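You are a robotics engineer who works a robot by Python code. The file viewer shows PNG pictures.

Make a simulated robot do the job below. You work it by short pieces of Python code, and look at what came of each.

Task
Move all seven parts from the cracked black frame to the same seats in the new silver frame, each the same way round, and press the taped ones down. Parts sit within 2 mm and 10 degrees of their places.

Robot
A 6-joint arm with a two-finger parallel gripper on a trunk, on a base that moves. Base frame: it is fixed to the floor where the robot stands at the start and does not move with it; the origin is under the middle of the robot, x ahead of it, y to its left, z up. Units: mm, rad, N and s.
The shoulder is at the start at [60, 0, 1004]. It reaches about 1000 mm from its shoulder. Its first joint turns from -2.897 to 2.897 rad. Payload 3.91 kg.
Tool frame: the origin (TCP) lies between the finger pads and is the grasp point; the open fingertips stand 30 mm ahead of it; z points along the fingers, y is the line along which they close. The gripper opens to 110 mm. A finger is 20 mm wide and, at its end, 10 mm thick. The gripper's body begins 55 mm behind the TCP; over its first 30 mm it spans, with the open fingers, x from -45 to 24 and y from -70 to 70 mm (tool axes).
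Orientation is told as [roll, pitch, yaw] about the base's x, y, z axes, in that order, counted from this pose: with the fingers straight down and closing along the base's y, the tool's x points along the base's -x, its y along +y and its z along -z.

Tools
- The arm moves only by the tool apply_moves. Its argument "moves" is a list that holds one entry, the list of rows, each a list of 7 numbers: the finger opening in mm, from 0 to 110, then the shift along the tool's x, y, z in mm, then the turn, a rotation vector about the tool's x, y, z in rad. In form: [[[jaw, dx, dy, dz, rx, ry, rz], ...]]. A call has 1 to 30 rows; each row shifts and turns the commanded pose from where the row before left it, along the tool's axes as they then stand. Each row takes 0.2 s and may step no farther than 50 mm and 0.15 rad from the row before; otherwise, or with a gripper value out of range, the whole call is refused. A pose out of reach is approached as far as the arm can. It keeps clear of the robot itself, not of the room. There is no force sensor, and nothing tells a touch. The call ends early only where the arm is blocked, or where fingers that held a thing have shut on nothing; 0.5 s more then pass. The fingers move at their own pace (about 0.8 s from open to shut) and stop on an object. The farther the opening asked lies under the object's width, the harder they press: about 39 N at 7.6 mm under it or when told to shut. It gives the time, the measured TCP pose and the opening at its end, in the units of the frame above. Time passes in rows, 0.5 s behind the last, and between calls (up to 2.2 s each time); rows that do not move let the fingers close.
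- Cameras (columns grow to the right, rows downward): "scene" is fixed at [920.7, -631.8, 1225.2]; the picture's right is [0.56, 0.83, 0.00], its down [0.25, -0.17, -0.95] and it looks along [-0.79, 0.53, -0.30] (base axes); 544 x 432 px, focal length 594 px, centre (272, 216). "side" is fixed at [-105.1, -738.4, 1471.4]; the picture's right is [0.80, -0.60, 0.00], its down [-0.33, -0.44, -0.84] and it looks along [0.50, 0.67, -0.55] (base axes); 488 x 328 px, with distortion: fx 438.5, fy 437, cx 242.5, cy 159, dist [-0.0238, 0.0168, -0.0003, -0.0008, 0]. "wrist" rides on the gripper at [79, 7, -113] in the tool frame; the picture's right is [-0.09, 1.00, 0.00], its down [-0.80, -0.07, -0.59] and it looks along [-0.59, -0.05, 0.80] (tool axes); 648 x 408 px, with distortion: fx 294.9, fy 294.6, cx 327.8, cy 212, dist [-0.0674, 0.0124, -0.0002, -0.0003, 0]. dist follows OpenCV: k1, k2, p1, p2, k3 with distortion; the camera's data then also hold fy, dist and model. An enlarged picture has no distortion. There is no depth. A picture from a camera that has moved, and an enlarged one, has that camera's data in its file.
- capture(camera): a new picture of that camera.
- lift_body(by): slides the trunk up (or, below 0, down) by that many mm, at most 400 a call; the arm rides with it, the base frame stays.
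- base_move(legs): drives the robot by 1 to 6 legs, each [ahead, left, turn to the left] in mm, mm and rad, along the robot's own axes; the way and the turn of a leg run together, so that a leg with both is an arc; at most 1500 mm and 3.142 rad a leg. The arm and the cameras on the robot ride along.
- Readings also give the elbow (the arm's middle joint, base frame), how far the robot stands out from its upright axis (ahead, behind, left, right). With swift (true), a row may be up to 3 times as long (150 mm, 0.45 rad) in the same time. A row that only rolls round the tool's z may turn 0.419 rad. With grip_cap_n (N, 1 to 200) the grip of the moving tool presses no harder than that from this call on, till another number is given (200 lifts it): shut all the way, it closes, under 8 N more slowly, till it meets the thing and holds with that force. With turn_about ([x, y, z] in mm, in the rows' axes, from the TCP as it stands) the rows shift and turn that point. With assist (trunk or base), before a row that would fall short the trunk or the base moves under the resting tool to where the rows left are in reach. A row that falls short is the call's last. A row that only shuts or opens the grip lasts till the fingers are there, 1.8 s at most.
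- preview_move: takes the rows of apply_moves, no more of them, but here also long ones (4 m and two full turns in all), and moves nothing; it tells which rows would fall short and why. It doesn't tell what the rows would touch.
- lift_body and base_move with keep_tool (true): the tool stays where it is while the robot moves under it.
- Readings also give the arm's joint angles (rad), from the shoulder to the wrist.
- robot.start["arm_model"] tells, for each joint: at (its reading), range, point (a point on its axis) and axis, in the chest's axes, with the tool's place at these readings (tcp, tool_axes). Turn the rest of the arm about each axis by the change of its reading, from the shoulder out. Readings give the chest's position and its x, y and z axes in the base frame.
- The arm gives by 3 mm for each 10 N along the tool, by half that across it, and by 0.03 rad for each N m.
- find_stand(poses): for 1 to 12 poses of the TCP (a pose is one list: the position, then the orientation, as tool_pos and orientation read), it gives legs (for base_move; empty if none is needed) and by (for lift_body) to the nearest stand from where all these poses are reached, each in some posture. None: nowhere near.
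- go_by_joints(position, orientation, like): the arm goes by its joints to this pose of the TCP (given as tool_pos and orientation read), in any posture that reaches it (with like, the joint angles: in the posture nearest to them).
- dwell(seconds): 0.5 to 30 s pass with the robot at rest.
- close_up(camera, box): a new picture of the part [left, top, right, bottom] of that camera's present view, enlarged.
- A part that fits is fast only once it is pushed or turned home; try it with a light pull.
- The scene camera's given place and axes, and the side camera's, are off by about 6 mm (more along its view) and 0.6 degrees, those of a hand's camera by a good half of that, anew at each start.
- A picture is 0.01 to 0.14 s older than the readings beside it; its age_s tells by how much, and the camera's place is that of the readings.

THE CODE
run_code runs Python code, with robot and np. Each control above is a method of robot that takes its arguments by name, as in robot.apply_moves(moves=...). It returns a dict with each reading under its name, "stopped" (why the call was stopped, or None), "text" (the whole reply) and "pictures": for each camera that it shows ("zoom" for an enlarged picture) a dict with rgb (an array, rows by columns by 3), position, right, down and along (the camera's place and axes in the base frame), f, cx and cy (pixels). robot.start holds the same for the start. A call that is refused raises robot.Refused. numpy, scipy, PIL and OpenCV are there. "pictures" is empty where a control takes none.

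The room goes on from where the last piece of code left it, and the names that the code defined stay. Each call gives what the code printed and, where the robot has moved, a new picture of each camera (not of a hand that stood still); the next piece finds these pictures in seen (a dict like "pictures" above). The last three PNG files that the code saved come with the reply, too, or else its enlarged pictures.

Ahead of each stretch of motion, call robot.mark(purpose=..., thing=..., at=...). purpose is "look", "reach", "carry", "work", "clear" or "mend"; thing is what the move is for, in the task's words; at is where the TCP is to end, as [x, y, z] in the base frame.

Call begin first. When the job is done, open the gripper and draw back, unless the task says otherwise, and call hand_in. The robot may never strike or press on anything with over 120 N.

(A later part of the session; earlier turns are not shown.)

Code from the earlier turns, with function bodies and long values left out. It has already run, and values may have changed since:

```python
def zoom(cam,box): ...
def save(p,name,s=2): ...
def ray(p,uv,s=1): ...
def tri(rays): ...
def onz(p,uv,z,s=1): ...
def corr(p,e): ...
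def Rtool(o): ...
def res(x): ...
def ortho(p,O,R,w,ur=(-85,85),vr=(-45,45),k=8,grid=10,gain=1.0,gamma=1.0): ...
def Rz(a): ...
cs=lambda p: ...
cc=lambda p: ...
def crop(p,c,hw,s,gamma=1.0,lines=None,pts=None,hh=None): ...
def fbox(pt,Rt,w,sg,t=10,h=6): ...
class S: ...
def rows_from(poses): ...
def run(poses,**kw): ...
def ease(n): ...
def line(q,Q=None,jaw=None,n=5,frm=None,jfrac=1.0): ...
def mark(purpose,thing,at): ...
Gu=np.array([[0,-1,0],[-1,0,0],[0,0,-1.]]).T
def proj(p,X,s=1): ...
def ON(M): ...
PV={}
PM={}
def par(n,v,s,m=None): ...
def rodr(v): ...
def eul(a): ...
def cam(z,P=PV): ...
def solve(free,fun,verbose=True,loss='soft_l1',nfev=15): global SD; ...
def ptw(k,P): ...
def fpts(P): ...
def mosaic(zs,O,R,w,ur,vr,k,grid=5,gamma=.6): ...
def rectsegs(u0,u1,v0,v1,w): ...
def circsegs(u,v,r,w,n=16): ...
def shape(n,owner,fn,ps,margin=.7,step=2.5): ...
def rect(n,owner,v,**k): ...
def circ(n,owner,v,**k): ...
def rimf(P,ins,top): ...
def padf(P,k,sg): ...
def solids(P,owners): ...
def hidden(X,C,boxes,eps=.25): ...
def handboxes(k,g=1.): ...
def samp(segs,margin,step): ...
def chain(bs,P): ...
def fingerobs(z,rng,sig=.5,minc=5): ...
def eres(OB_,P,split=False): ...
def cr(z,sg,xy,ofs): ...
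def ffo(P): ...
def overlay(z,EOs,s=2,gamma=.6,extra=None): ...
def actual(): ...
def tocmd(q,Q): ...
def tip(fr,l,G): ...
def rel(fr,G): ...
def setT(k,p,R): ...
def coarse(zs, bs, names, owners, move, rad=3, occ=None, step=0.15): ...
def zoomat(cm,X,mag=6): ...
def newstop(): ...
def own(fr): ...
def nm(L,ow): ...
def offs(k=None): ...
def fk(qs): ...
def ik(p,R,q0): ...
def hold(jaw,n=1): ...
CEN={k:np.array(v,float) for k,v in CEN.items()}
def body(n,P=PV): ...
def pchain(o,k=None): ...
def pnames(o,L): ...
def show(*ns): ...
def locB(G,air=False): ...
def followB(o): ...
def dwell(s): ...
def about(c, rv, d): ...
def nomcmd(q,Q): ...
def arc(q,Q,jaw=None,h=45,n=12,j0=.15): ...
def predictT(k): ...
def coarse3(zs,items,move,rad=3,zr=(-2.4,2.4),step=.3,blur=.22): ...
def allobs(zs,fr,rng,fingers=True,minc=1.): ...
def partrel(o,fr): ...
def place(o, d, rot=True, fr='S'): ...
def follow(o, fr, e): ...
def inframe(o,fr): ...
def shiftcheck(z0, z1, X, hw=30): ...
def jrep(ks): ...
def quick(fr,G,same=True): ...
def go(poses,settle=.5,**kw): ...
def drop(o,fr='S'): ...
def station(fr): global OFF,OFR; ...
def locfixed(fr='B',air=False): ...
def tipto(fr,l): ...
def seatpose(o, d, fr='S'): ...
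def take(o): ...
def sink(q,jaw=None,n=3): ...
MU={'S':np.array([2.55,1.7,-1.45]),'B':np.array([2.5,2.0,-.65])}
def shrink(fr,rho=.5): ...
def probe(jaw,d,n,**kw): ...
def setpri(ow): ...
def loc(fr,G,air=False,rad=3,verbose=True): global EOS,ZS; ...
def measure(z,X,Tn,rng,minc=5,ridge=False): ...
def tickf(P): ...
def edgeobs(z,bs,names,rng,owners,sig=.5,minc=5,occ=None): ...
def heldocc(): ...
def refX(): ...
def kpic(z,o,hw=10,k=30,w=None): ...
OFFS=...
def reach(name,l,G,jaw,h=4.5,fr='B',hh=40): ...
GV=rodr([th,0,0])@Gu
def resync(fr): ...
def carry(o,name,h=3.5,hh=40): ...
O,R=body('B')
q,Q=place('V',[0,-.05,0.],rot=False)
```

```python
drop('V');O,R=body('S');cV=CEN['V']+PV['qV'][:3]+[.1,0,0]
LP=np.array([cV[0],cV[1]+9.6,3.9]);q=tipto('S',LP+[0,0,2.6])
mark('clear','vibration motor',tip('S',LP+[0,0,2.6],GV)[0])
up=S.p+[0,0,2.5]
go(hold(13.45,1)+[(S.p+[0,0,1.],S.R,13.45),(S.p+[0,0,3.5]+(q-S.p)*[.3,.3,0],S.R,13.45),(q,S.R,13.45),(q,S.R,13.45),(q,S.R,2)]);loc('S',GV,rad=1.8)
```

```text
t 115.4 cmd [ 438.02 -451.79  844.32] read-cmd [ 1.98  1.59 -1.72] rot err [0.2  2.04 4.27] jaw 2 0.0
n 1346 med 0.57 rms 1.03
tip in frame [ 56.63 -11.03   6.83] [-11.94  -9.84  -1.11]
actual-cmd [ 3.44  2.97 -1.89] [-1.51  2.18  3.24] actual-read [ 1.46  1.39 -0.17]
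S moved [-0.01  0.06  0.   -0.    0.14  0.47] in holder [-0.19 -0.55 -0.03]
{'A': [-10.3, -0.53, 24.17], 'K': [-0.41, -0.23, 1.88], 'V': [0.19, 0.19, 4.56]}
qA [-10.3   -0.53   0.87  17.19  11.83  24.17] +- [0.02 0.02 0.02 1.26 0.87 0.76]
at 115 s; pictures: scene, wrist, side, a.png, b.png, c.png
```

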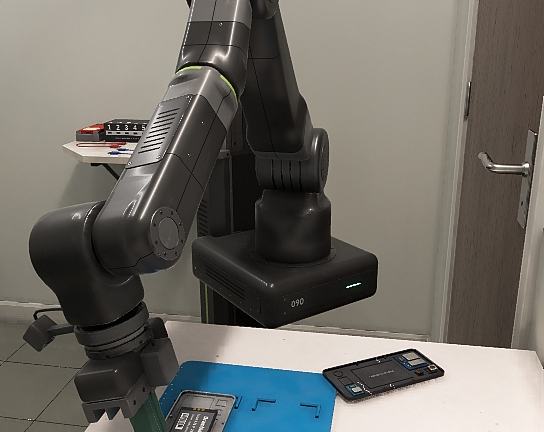

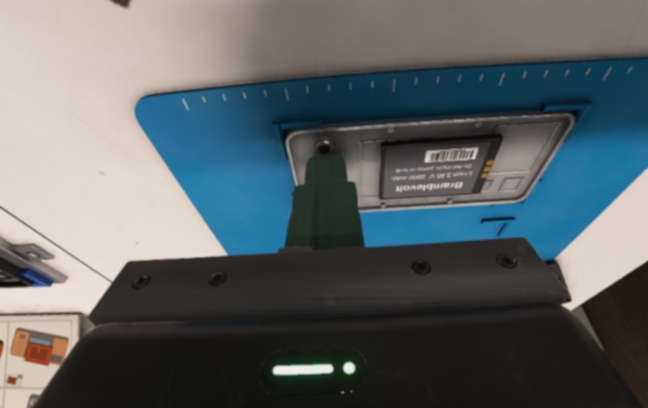

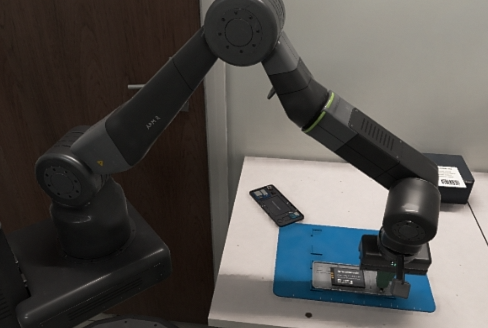

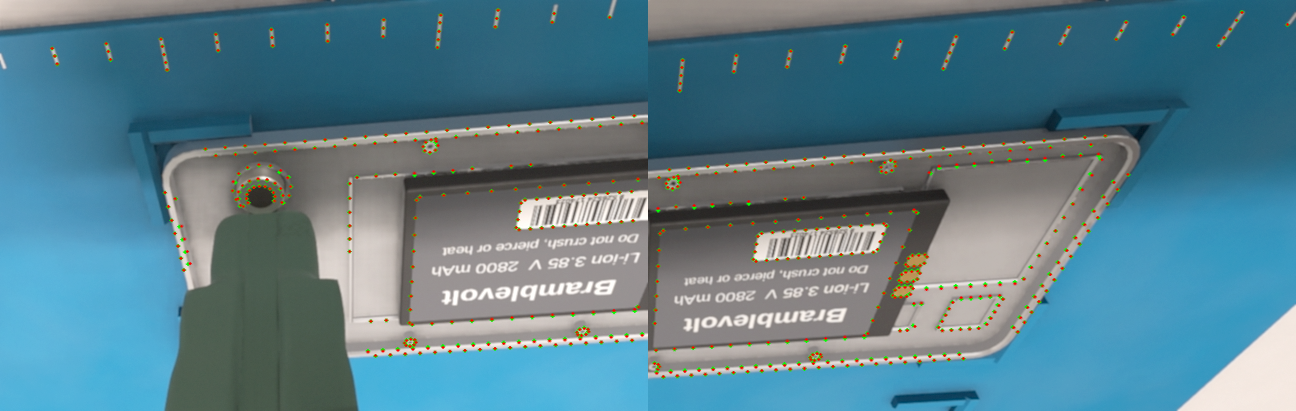

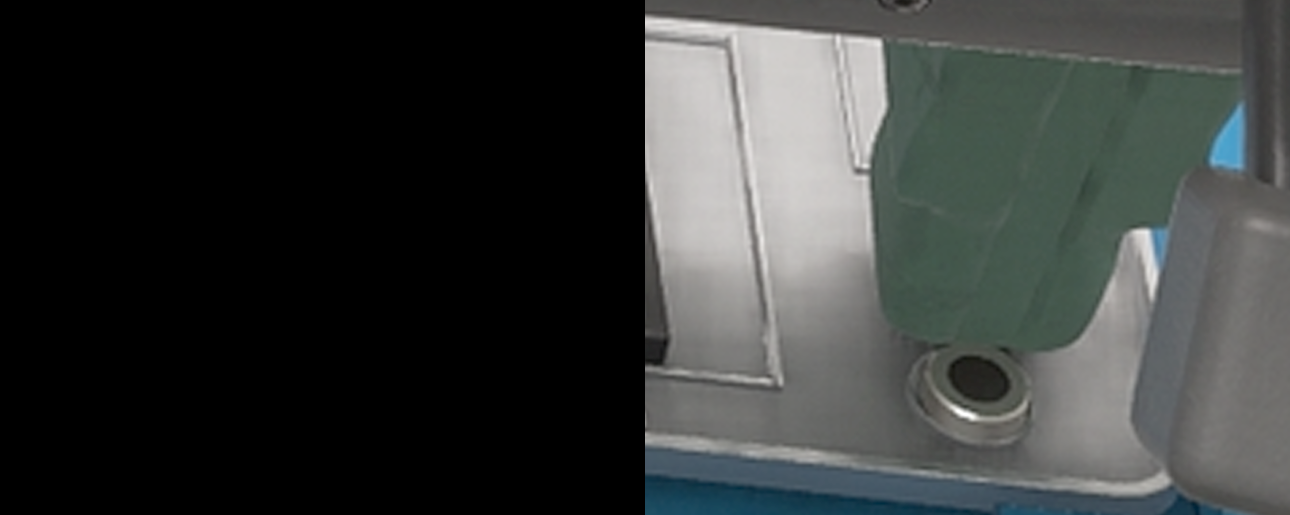

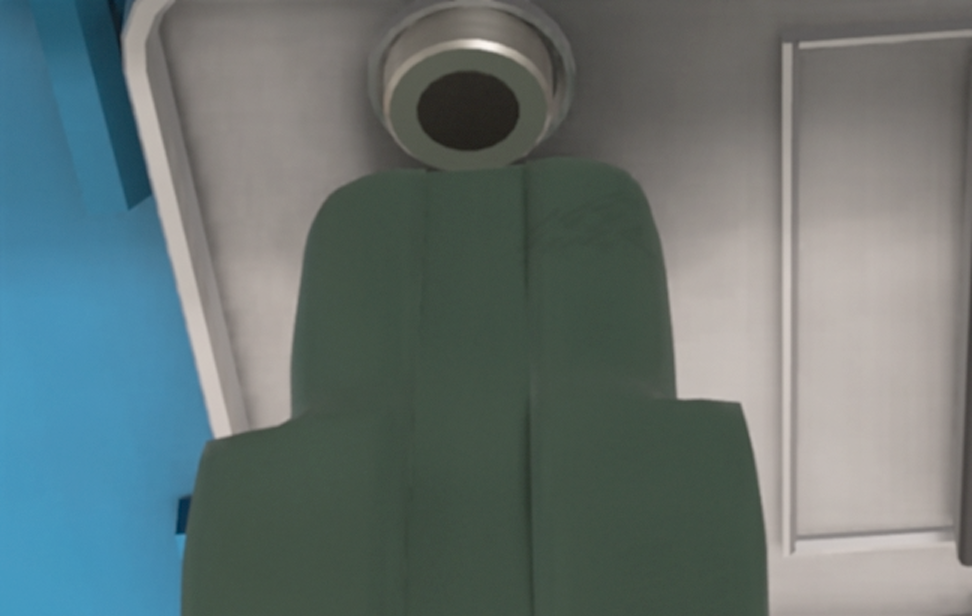

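```python
MU['S']=np.array([3.0,2.05,-1.9])
O,R=body('S');LP=np.array([56.9,-12.2,3.9]);mark('work','vibration motor',tip('S',LP,GV)[0])
qc=tipto('S',LP)+shrink('S',.3);dp=R@[0,.5,-4.4]
ps=[((S.p*[0,0,1]+qc*[2,2,1])/2,S.R,2),(qc,S.R,2)]+[(qc+dp*s,S.R,2) for s in (.3,.6,.85,1)]
go(ps,settle=1.5);loc('S',GV,rad=1.8)
```

```text
t 118.3 cmd [ 438.05 -451.8   837.  ] read-cmd [ 2.75 -0.1   3.  ] rot err [2.98 1.99 0.81] jaw 2 0.0
n 1300 med 0.59 rms 1.05
tip in frame [ 56.87 -11.41   3.32] [-9.88 -7.23 -1.24]
actual-cmd [3.33 2.29 1.9 ] [1.67 2.46 2.7 ] actual-read [ 0.58  2.39 -1.1 ]
S moved [ 0.03 -0.16 -0.02 -0.01 -0.18 -0.41] in holder [-0.06 -0.65 -0.05]
{'A': [-10.32, -0.51, 24.55], 'K': [-0.41, -0.23, 1.88], 'V': [0.16, 0.2, 7.1]}
qA [-10.32  -0.51   0.8   15.85  11.63  24.55] +- [0.02 0.02 0.02 1.25 0.89 0.78]
at 118 s; pictures: scene, wrist, side, a.png, b.png, c.png
```

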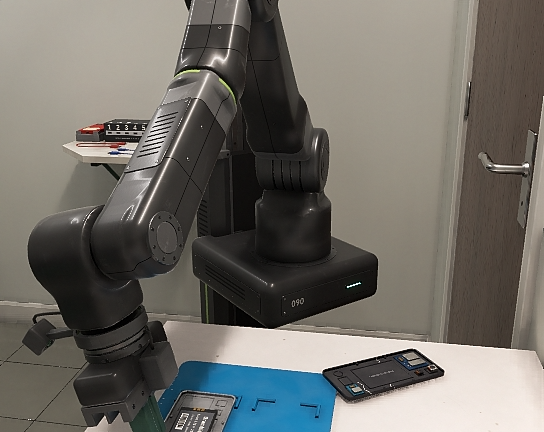

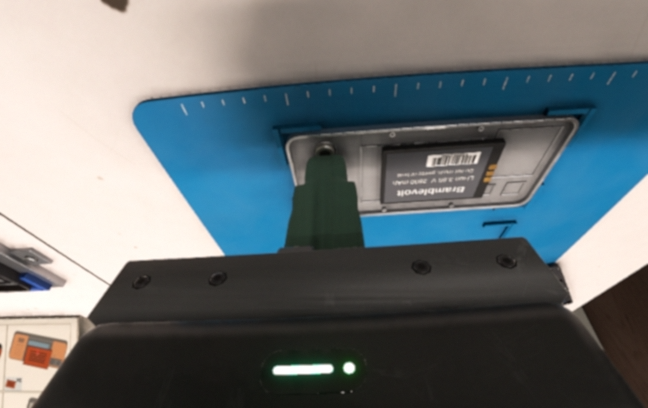

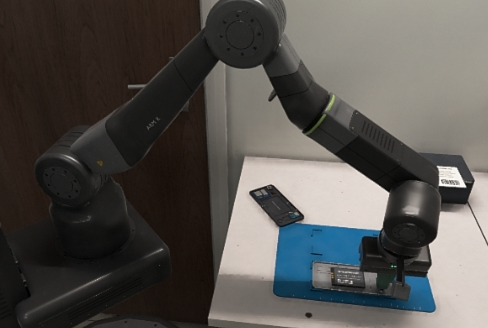

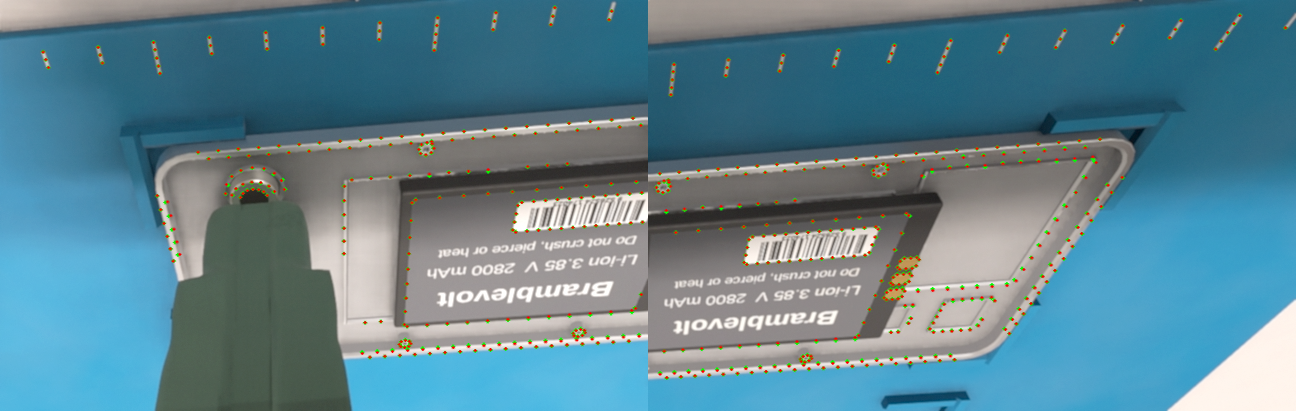

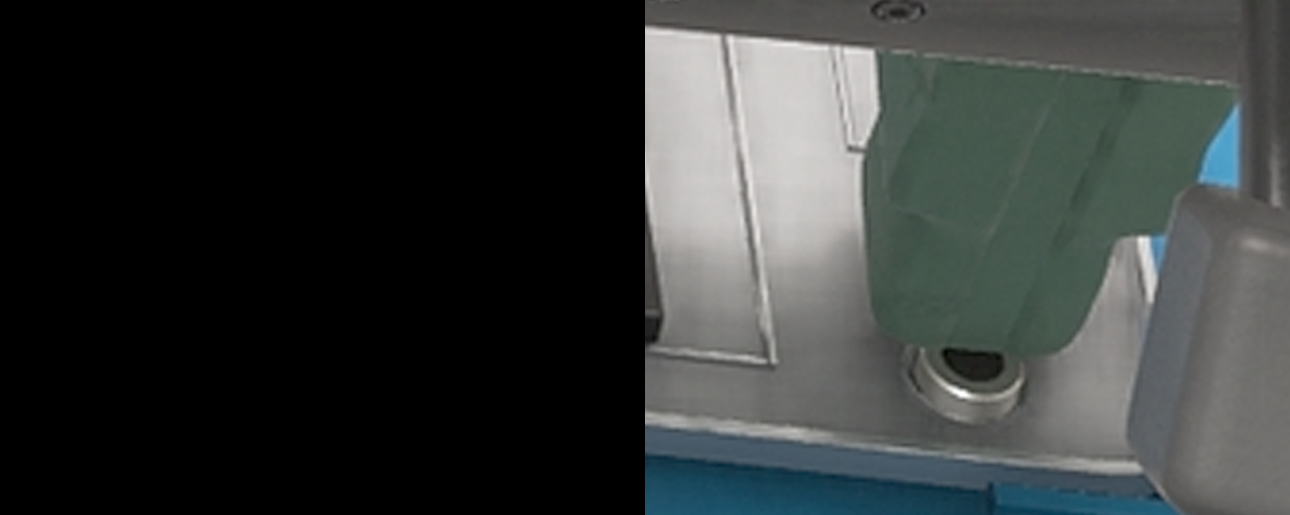

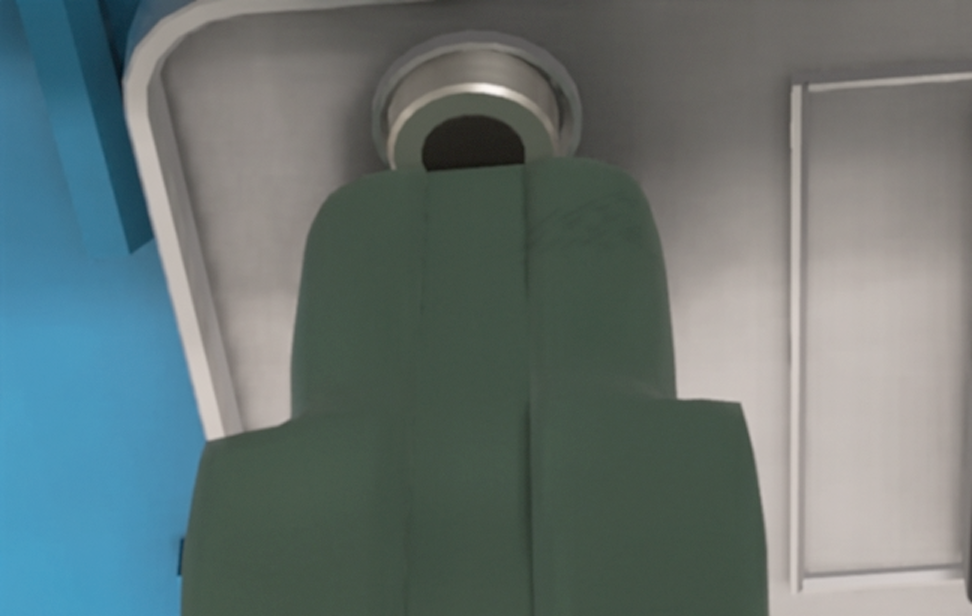

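```python
def arcfrom(pre,q,Q,jaw,h=40):
    s0=(S.p,S.R,S.jaw)
    if pre: S.p,S.R,S.jaw=pre[-1]
    try: ps=arc(q,Q,jaw,h=h)
    finally: S.p,S.R,S.jaw=s0
    return list(pre)+ps
def chk(ps):
    t=robot.preview_move(moves=[rows_from(ps)])['text']
    if 'every row is in reach' not in t: raise RuntimeError(t)
    return ps
def reach(name,l,G,jaw,h=4.5,fr='B',hh=40,pre=(),purpose='reach'):
    station(fr);mark(purpose,name,tip(fr,l,G)[0]);q,Q=nomcmd(*tip(fr,np.array(l,float)+[0,0,h],G))
    return go(chk(arcfrom(pre,q,Q,jaw,hh)))
MU['B']=np.array([2.7,1.5,-1.3]);OFFS['B']=(MU['B'],OFFS['B'][1]);OFFS['S']=(MU['S'],OFFS['S'][1])
LU=np.array([56.8,15.5,-.75])
pre=[(S.p-dp*s,S.R,2) for s in (.35,.8,1.3)]
reach('sub-board',LU,Gu,13.6,h=4.2,pre=pre,hh=35);loc('B',Gu)
```

```text
t 123.7 cmd [ 451.58 -191.71  841.52] read-cmd [ 1.72  0.61 -1.92] rot err [-0.45  4.27  4.71] jaw 13.6 14.1
n 1473 med 0.38 rms 0.91
tip in frame [56.6  15.33  3.47] [-0.07 -0.58  6.14]
actual-cmd [ 2.53  1.67 -1.27] [-0.64  3.46  4.61] actual-read [0.81 1.06 0.65]
B moved [-0.02 -0.07  0.   -0.14 -0.12 -0.52]  
{'M': [0.06, -0.17, -1.34], 'U': [0.01, 0.02, 3.38], 'R': [-2.51, 0.62, -151.22], 'F': [0.38, 0.44, -5.34]}
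qR [  -2.51    0.62    0.64  -29.1   146.46 -151.22] +- [0.05 0.05 0.04 7.16 5.88 7.11]
at 124 s; pictures: scene, wrist, side, a.png, b.png, c.png
```

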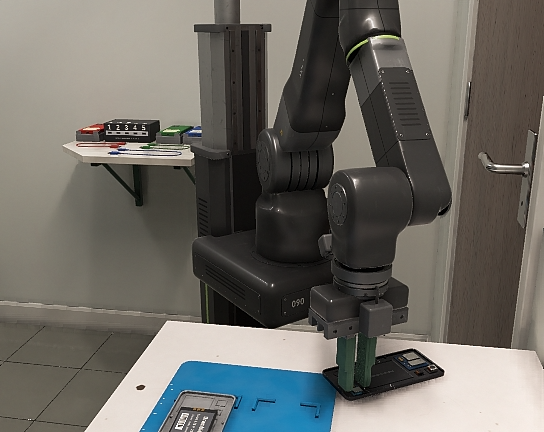

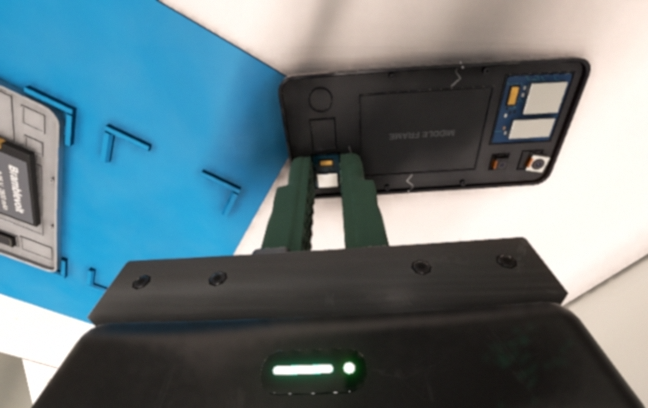

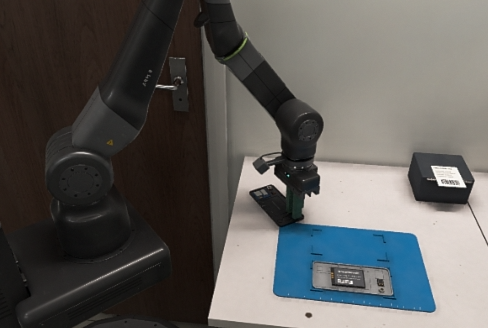

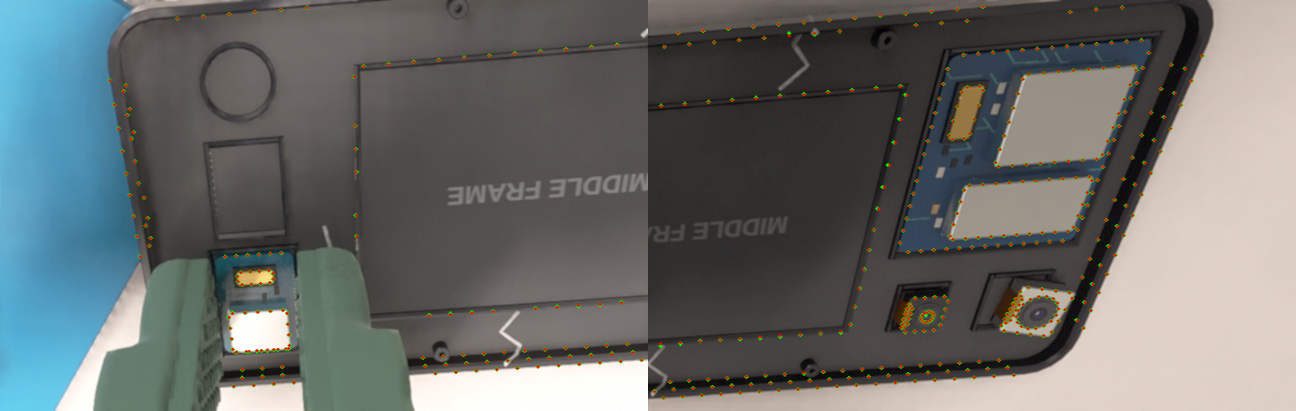

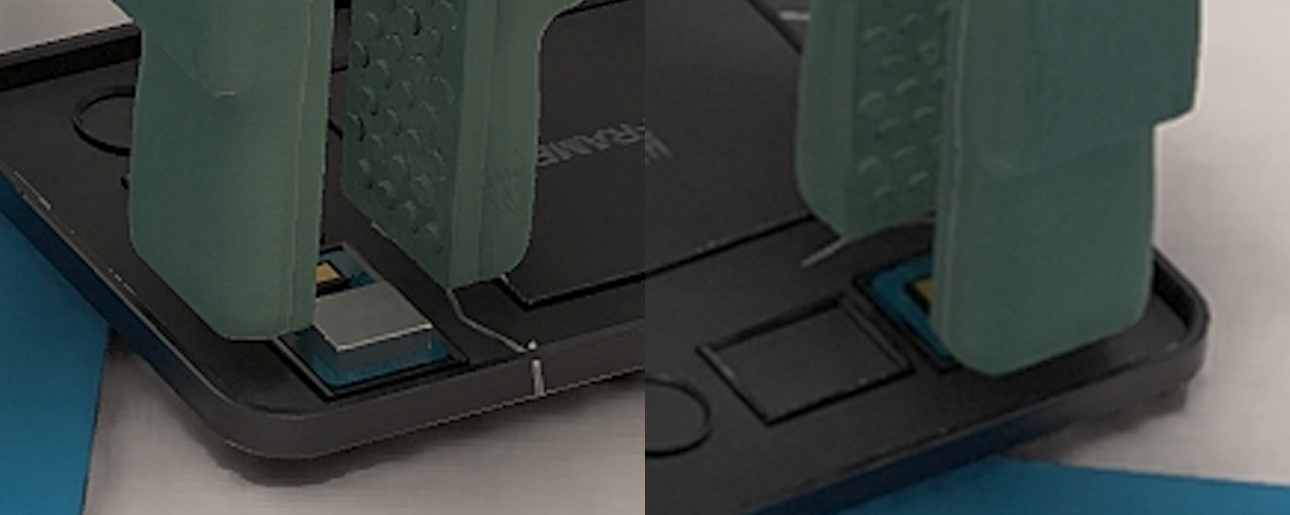

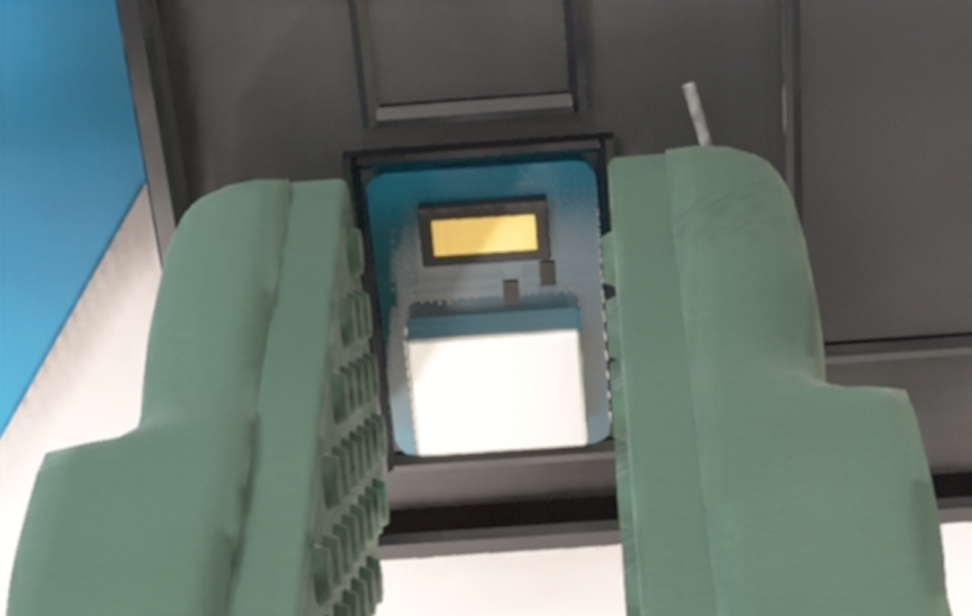

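```python
LU=np.array([56.65,15.5,-.7])
go(sink(tipto('B',LU)+shrink('B',.5),None,3));loc('B',Gu,rad=1.8)
```

```text
t 125.0 cmd [ 451.64 -191.79  837.36] read-cmd [ 0.56  0.19 -0.86] rot err [-0.45  4.27  4.71] jaw 13.6 14.1
n 1453 med 0.39 rms 0.88
tip in frame [56.31 15.41 -0.83] [-0.31 -0.72  5.86]
actual-cmd [ 2.63  1.98 -1.4 ] [-1.04  3.73  4.65] actual-read [ 2.07  1.78 -0.54]
B moved [ 0.01  0.03  0.    0.04 -0.3   0.33]  
{'M': [0.06, -0.16, -1.77], 'U': [0.0, 0.03, 4.74], 'R': [-2.49, 0.62, -153.13], 'F': [0.39, 0.44, -8.66]}
qR [  -2.49    0.62    0.64  -30.09  145.7  -153.13] +- [0.05 0.05 0.04 7.04 5.72 7.05]
at 125 s; pictures: scene, wrist, side, a.png, b.png, c.png
```

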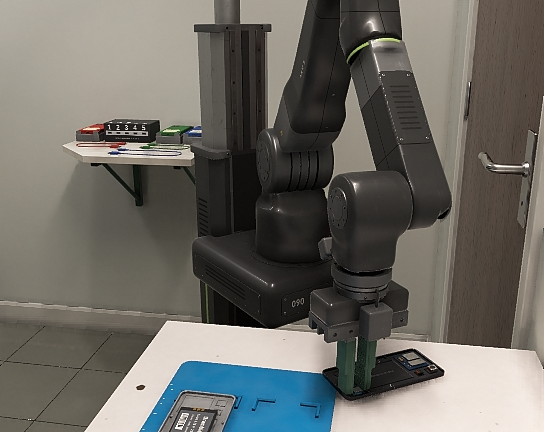

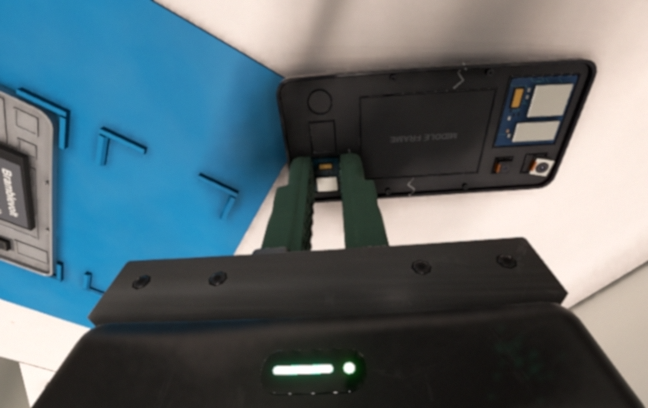

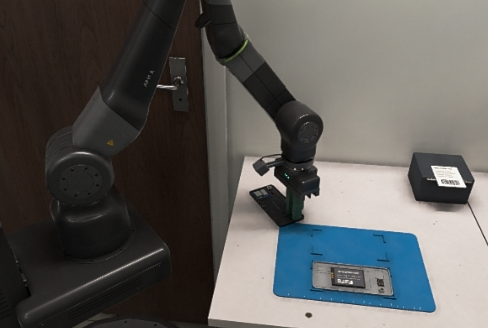

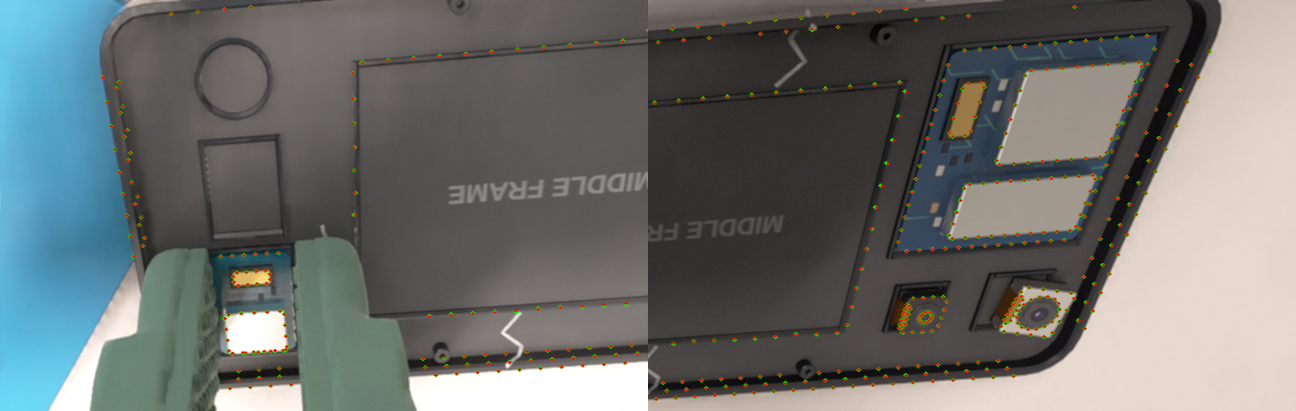

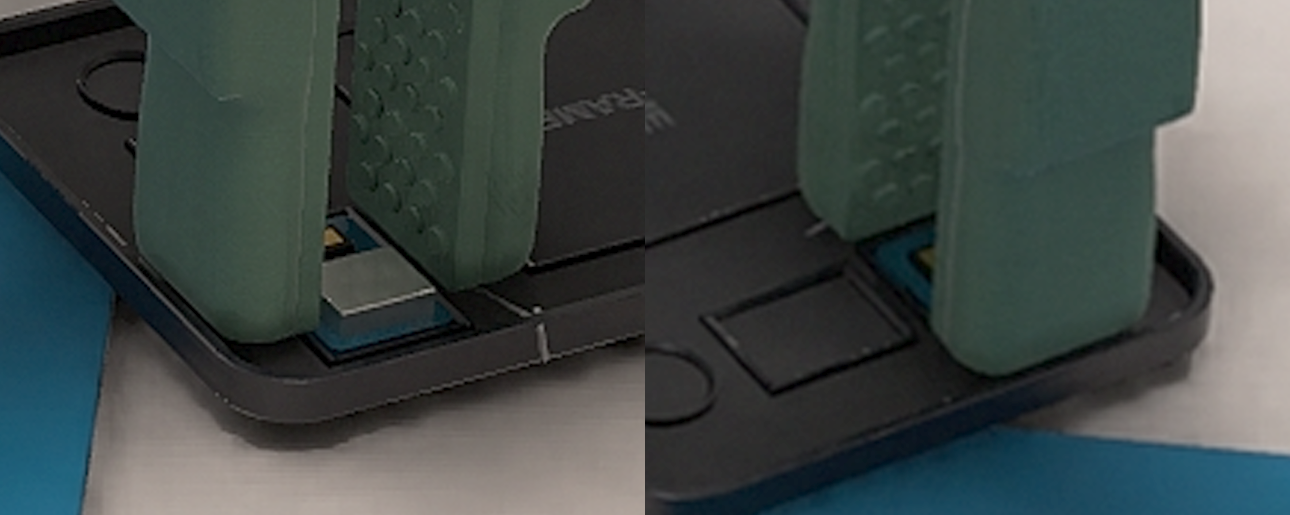

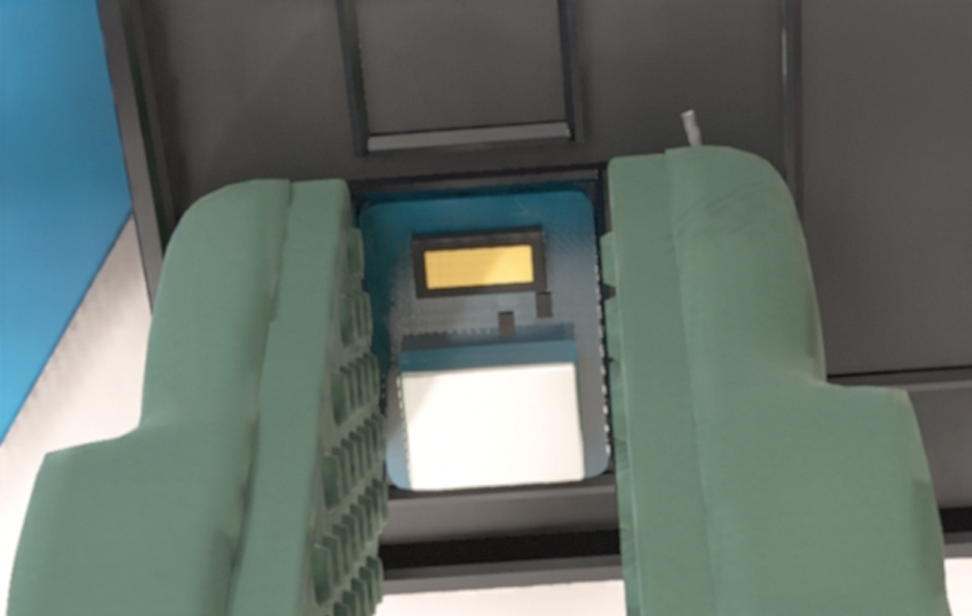

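```python
go(hold(9.6,1));loc('B',Gu,rad=1.5)
```

```text
t 126.7 cmd [ 451.64 -191.79  837.36] read-cmd [ 0.76  0.39 -0.96] rot err [ 1.54  3.94 -3.29] jaw 9.6 10.1
n 1415 med 0.41 rms 0.94
tip in frame [56.6  15.49 -0.48] [ 3.96 -3.36 -5.5 ]
actual-cmd [ 2.86  2.26 -1.36] [-0.82  5.89 -4.09] actual-read [ 2.11  1.87 -0.4 ]
B moved [-0.01  0.57 -0.07 -6.68  2.5   2.65]  
{'M': [-0.43, -0.27, -0.11], 'U': [-0.13, 0.04, 2.09], 'R': [-2.04, 0.77, -149.53], 'F': [0.28, 0.4, -6.24]}
qR [  -2.04    0.77    0.55  -29.59  146.46 -149.53] +- [0.05 0.05 0.04 7.02 5.72 7.  ]
at 127 s; pictures: scene, wrist, side, a.png, b.png, c.png
```

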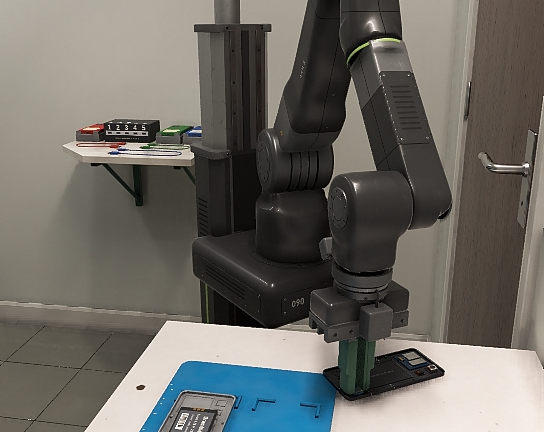

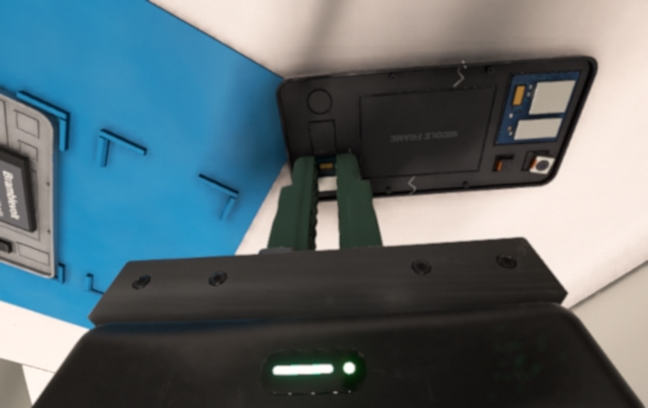

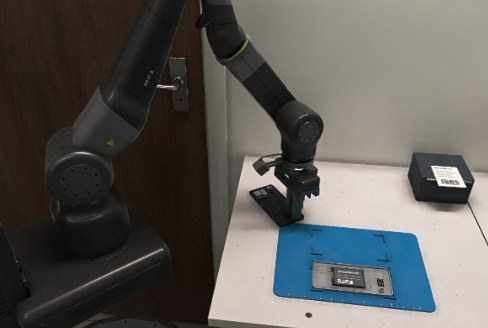

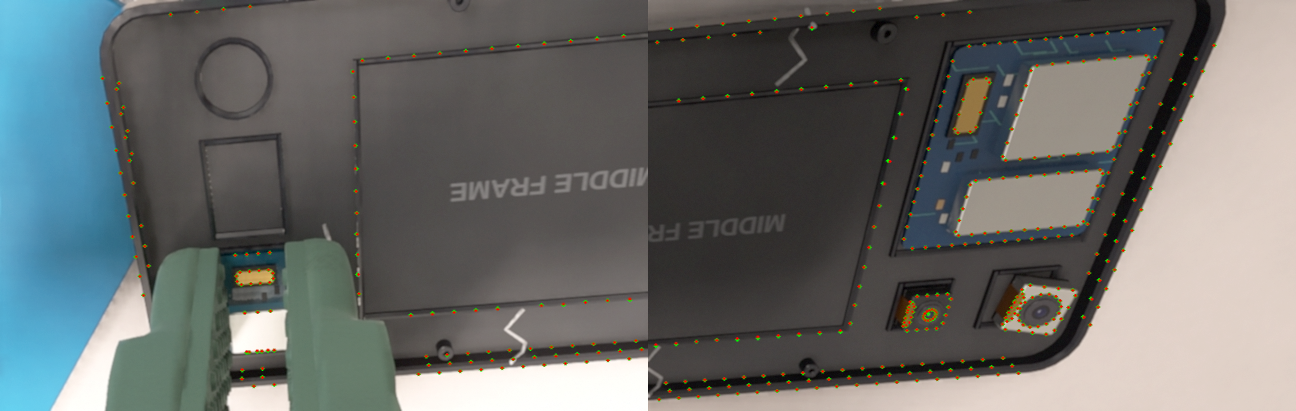

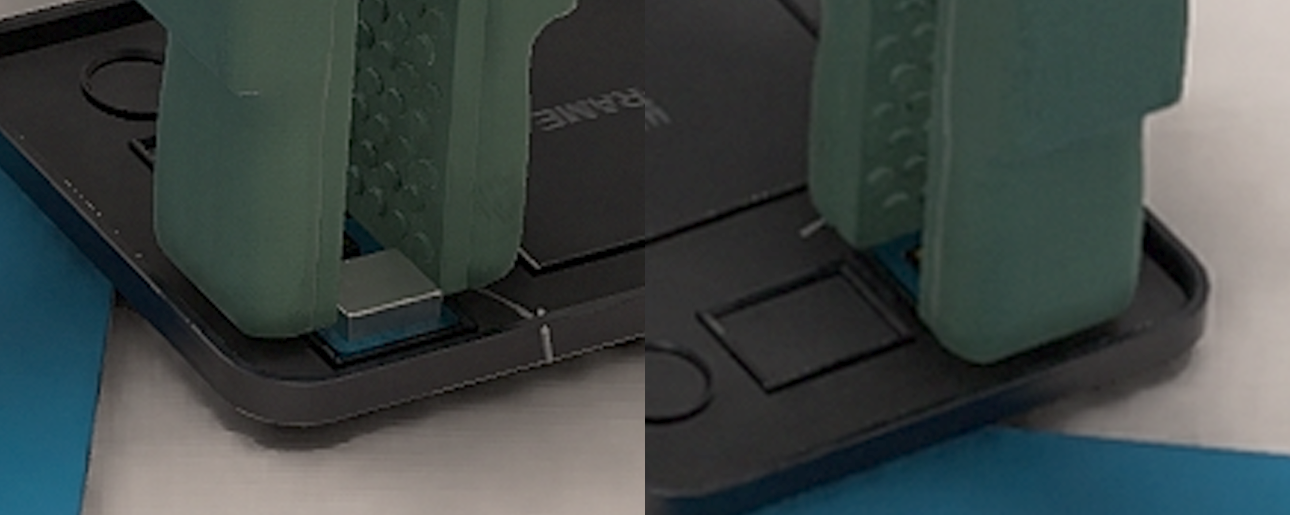

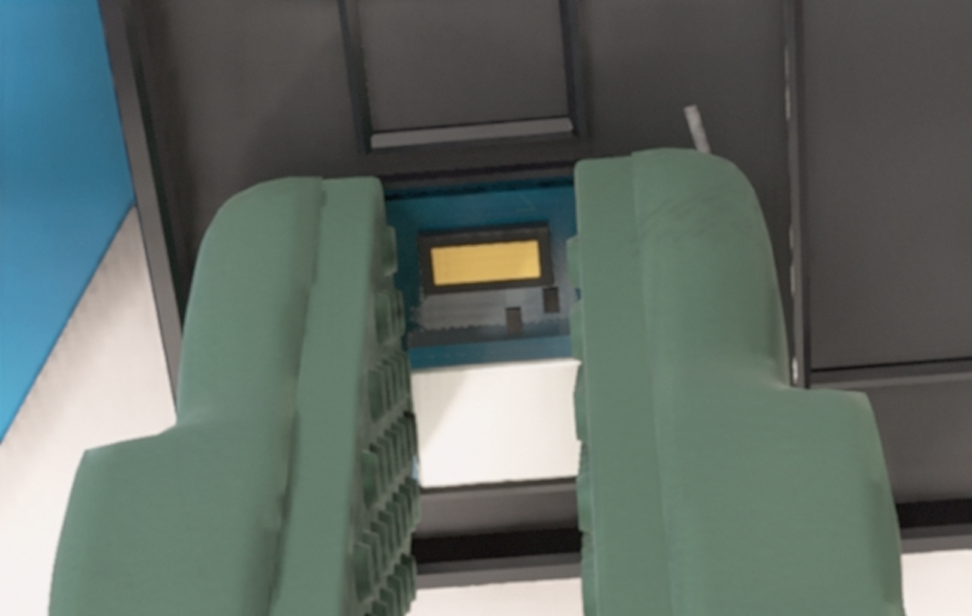

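```python
O,R=body('B');q,Q=about(O+R@CEN['U'],R@[0,-.035,0],R@[0,0,2.8])
mark('work','sub-board',q+MU['B']);take('U')
go(line(q,Q,9.6,4));loc('B',Gu,air=True,rad=2)
```

```text
t 128.1 cmd [ 451.85 -190.63  840.11] read-cmd [ 1.15 -0.37 -1.01] rot err [-0.76  2.34  1.36] jaw 9.6 10.1
n 1393 med 0.41 rms 0.89
tip in frame [57.22 16.32  1.96] [  1.31 -35.53  -0.53]
actual-cmd [ 3.34  1.45 -1.49] [-1.06  1.76  0.06] actual-read [ 2.2   1.81 -0.48]
B moved [-0.04 -0.   -0.03  6.9  -2.39 -0.58]  
{'M': [-0.43, -0.27, 0.13], 'R': [-2.04, 0.74, -145.98], 'F': [0.25, 0.41, -6.54]}
qR [  -2.04    0.74    0.58  -32.7   149.33 -145.98] +- [0.05 0.05 0.04 7.08 5.82 7.01]
qU [-0.13  0.1  -0.02 10.81 -1.08  2.73] +- [0.05 0.02 0.03 2.57 5.27 5.46]
held U vs seat [0.54 0.92 2.4 ] [  8.03 -33.21   7.81]
at 128 s; pictures: scene, wrist, side, a.png, b.png, c.png
```

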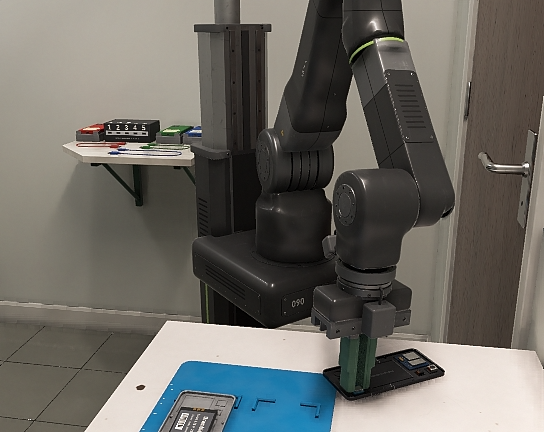

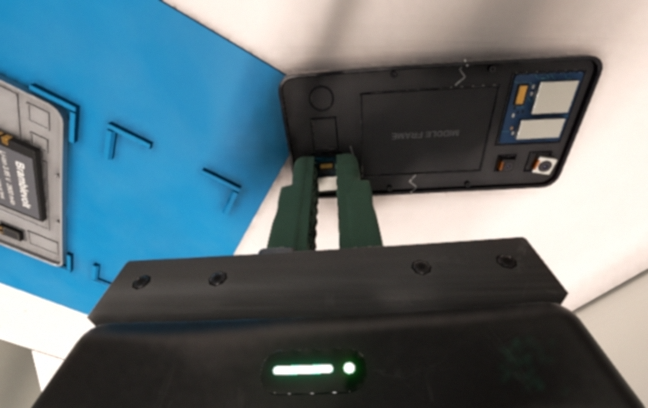

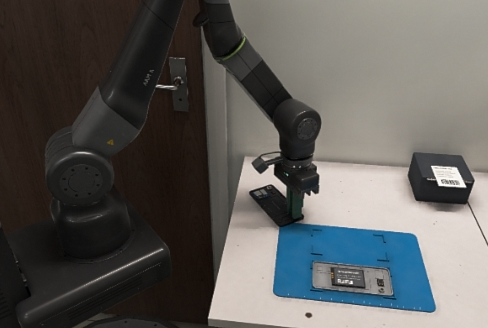

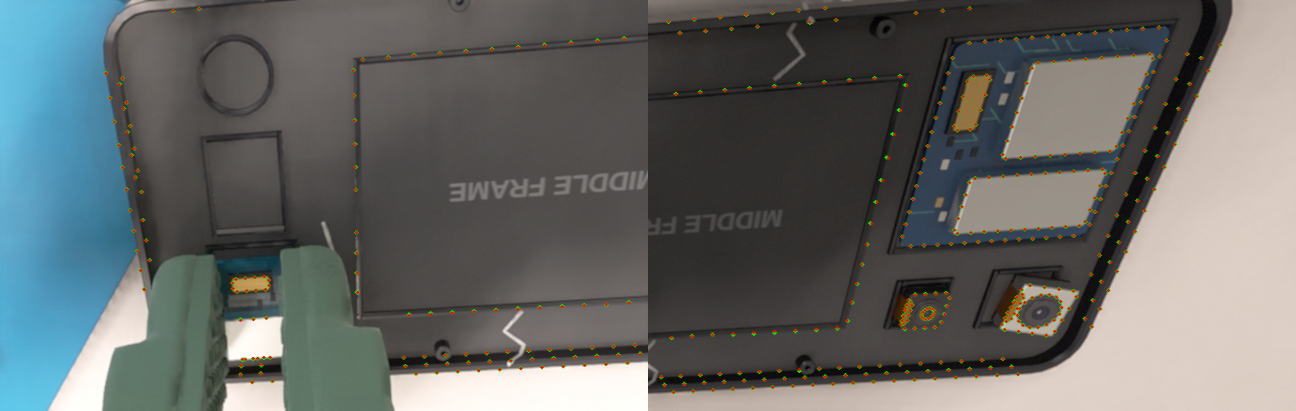

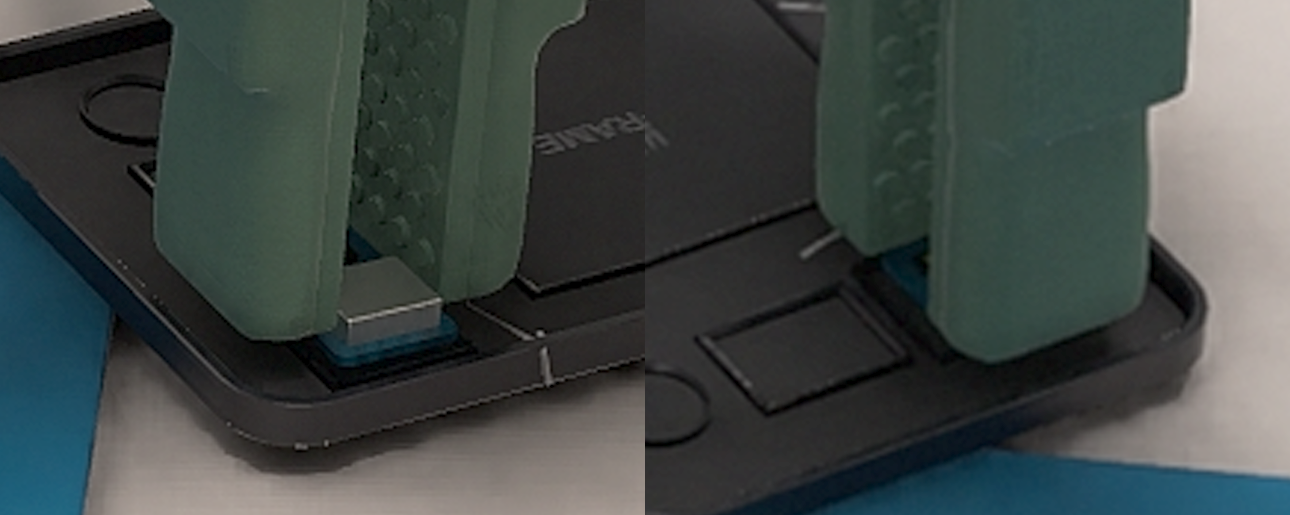

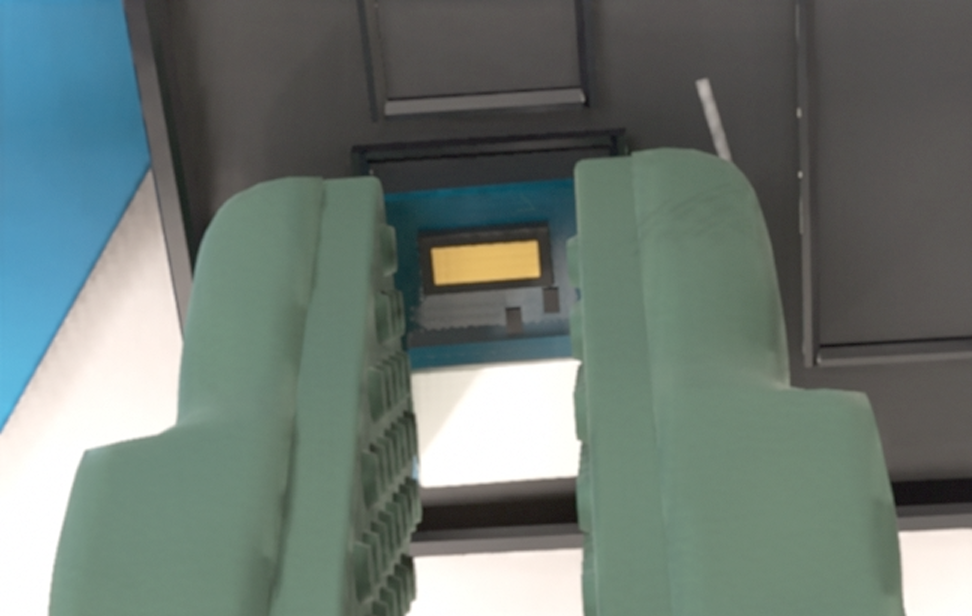

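```python
carry('U','sub-board',h=3.3);loc('S',Gu)
```

```text
t 132.1 cmd [ 463.12 -426.79  841.45] read-cmd [ 2.38 -0.51 -1.85] rot err [0.79 6.24 2.97] jaw 9.6 10.1
n 1263 med 0.48 rms 1.05
tip in frame [57.38 14.48  2.48] [ -6.    -3.2  -10.74]
actual-cmd [ 2.92  1.   -2.31] [1.63 0.88 0.62] actual-read [ 0.54  1.51 -0.46]
S moved [ 0.12  0.01 -0.    0.02  0.19  1.14] in holder [ 0.02 -0.56 -0.05]
{'A': [-10.44, -0.54, 23.64], 'K': [-0.39, -0.15, -1.2], 'V': [0.14, -0.03, 6.52]}
qA [-10.44  -0.54   0.57   6.6   15.71  23.64] +- [0.03 0.03 0.05 1.7  1.64 0.89]
qU [-0.11  0.26 -0.01 29.43  1.57 -1.74] +- [0.05 0.03 0.03 3.37 5.67 5.48]
held U vs seat [ 0.68 -0.78  2.92] [19.48  1.66 -7.03]
at 132 s; pictures: scene, wrist, side, a.png, b.png, c.png
```

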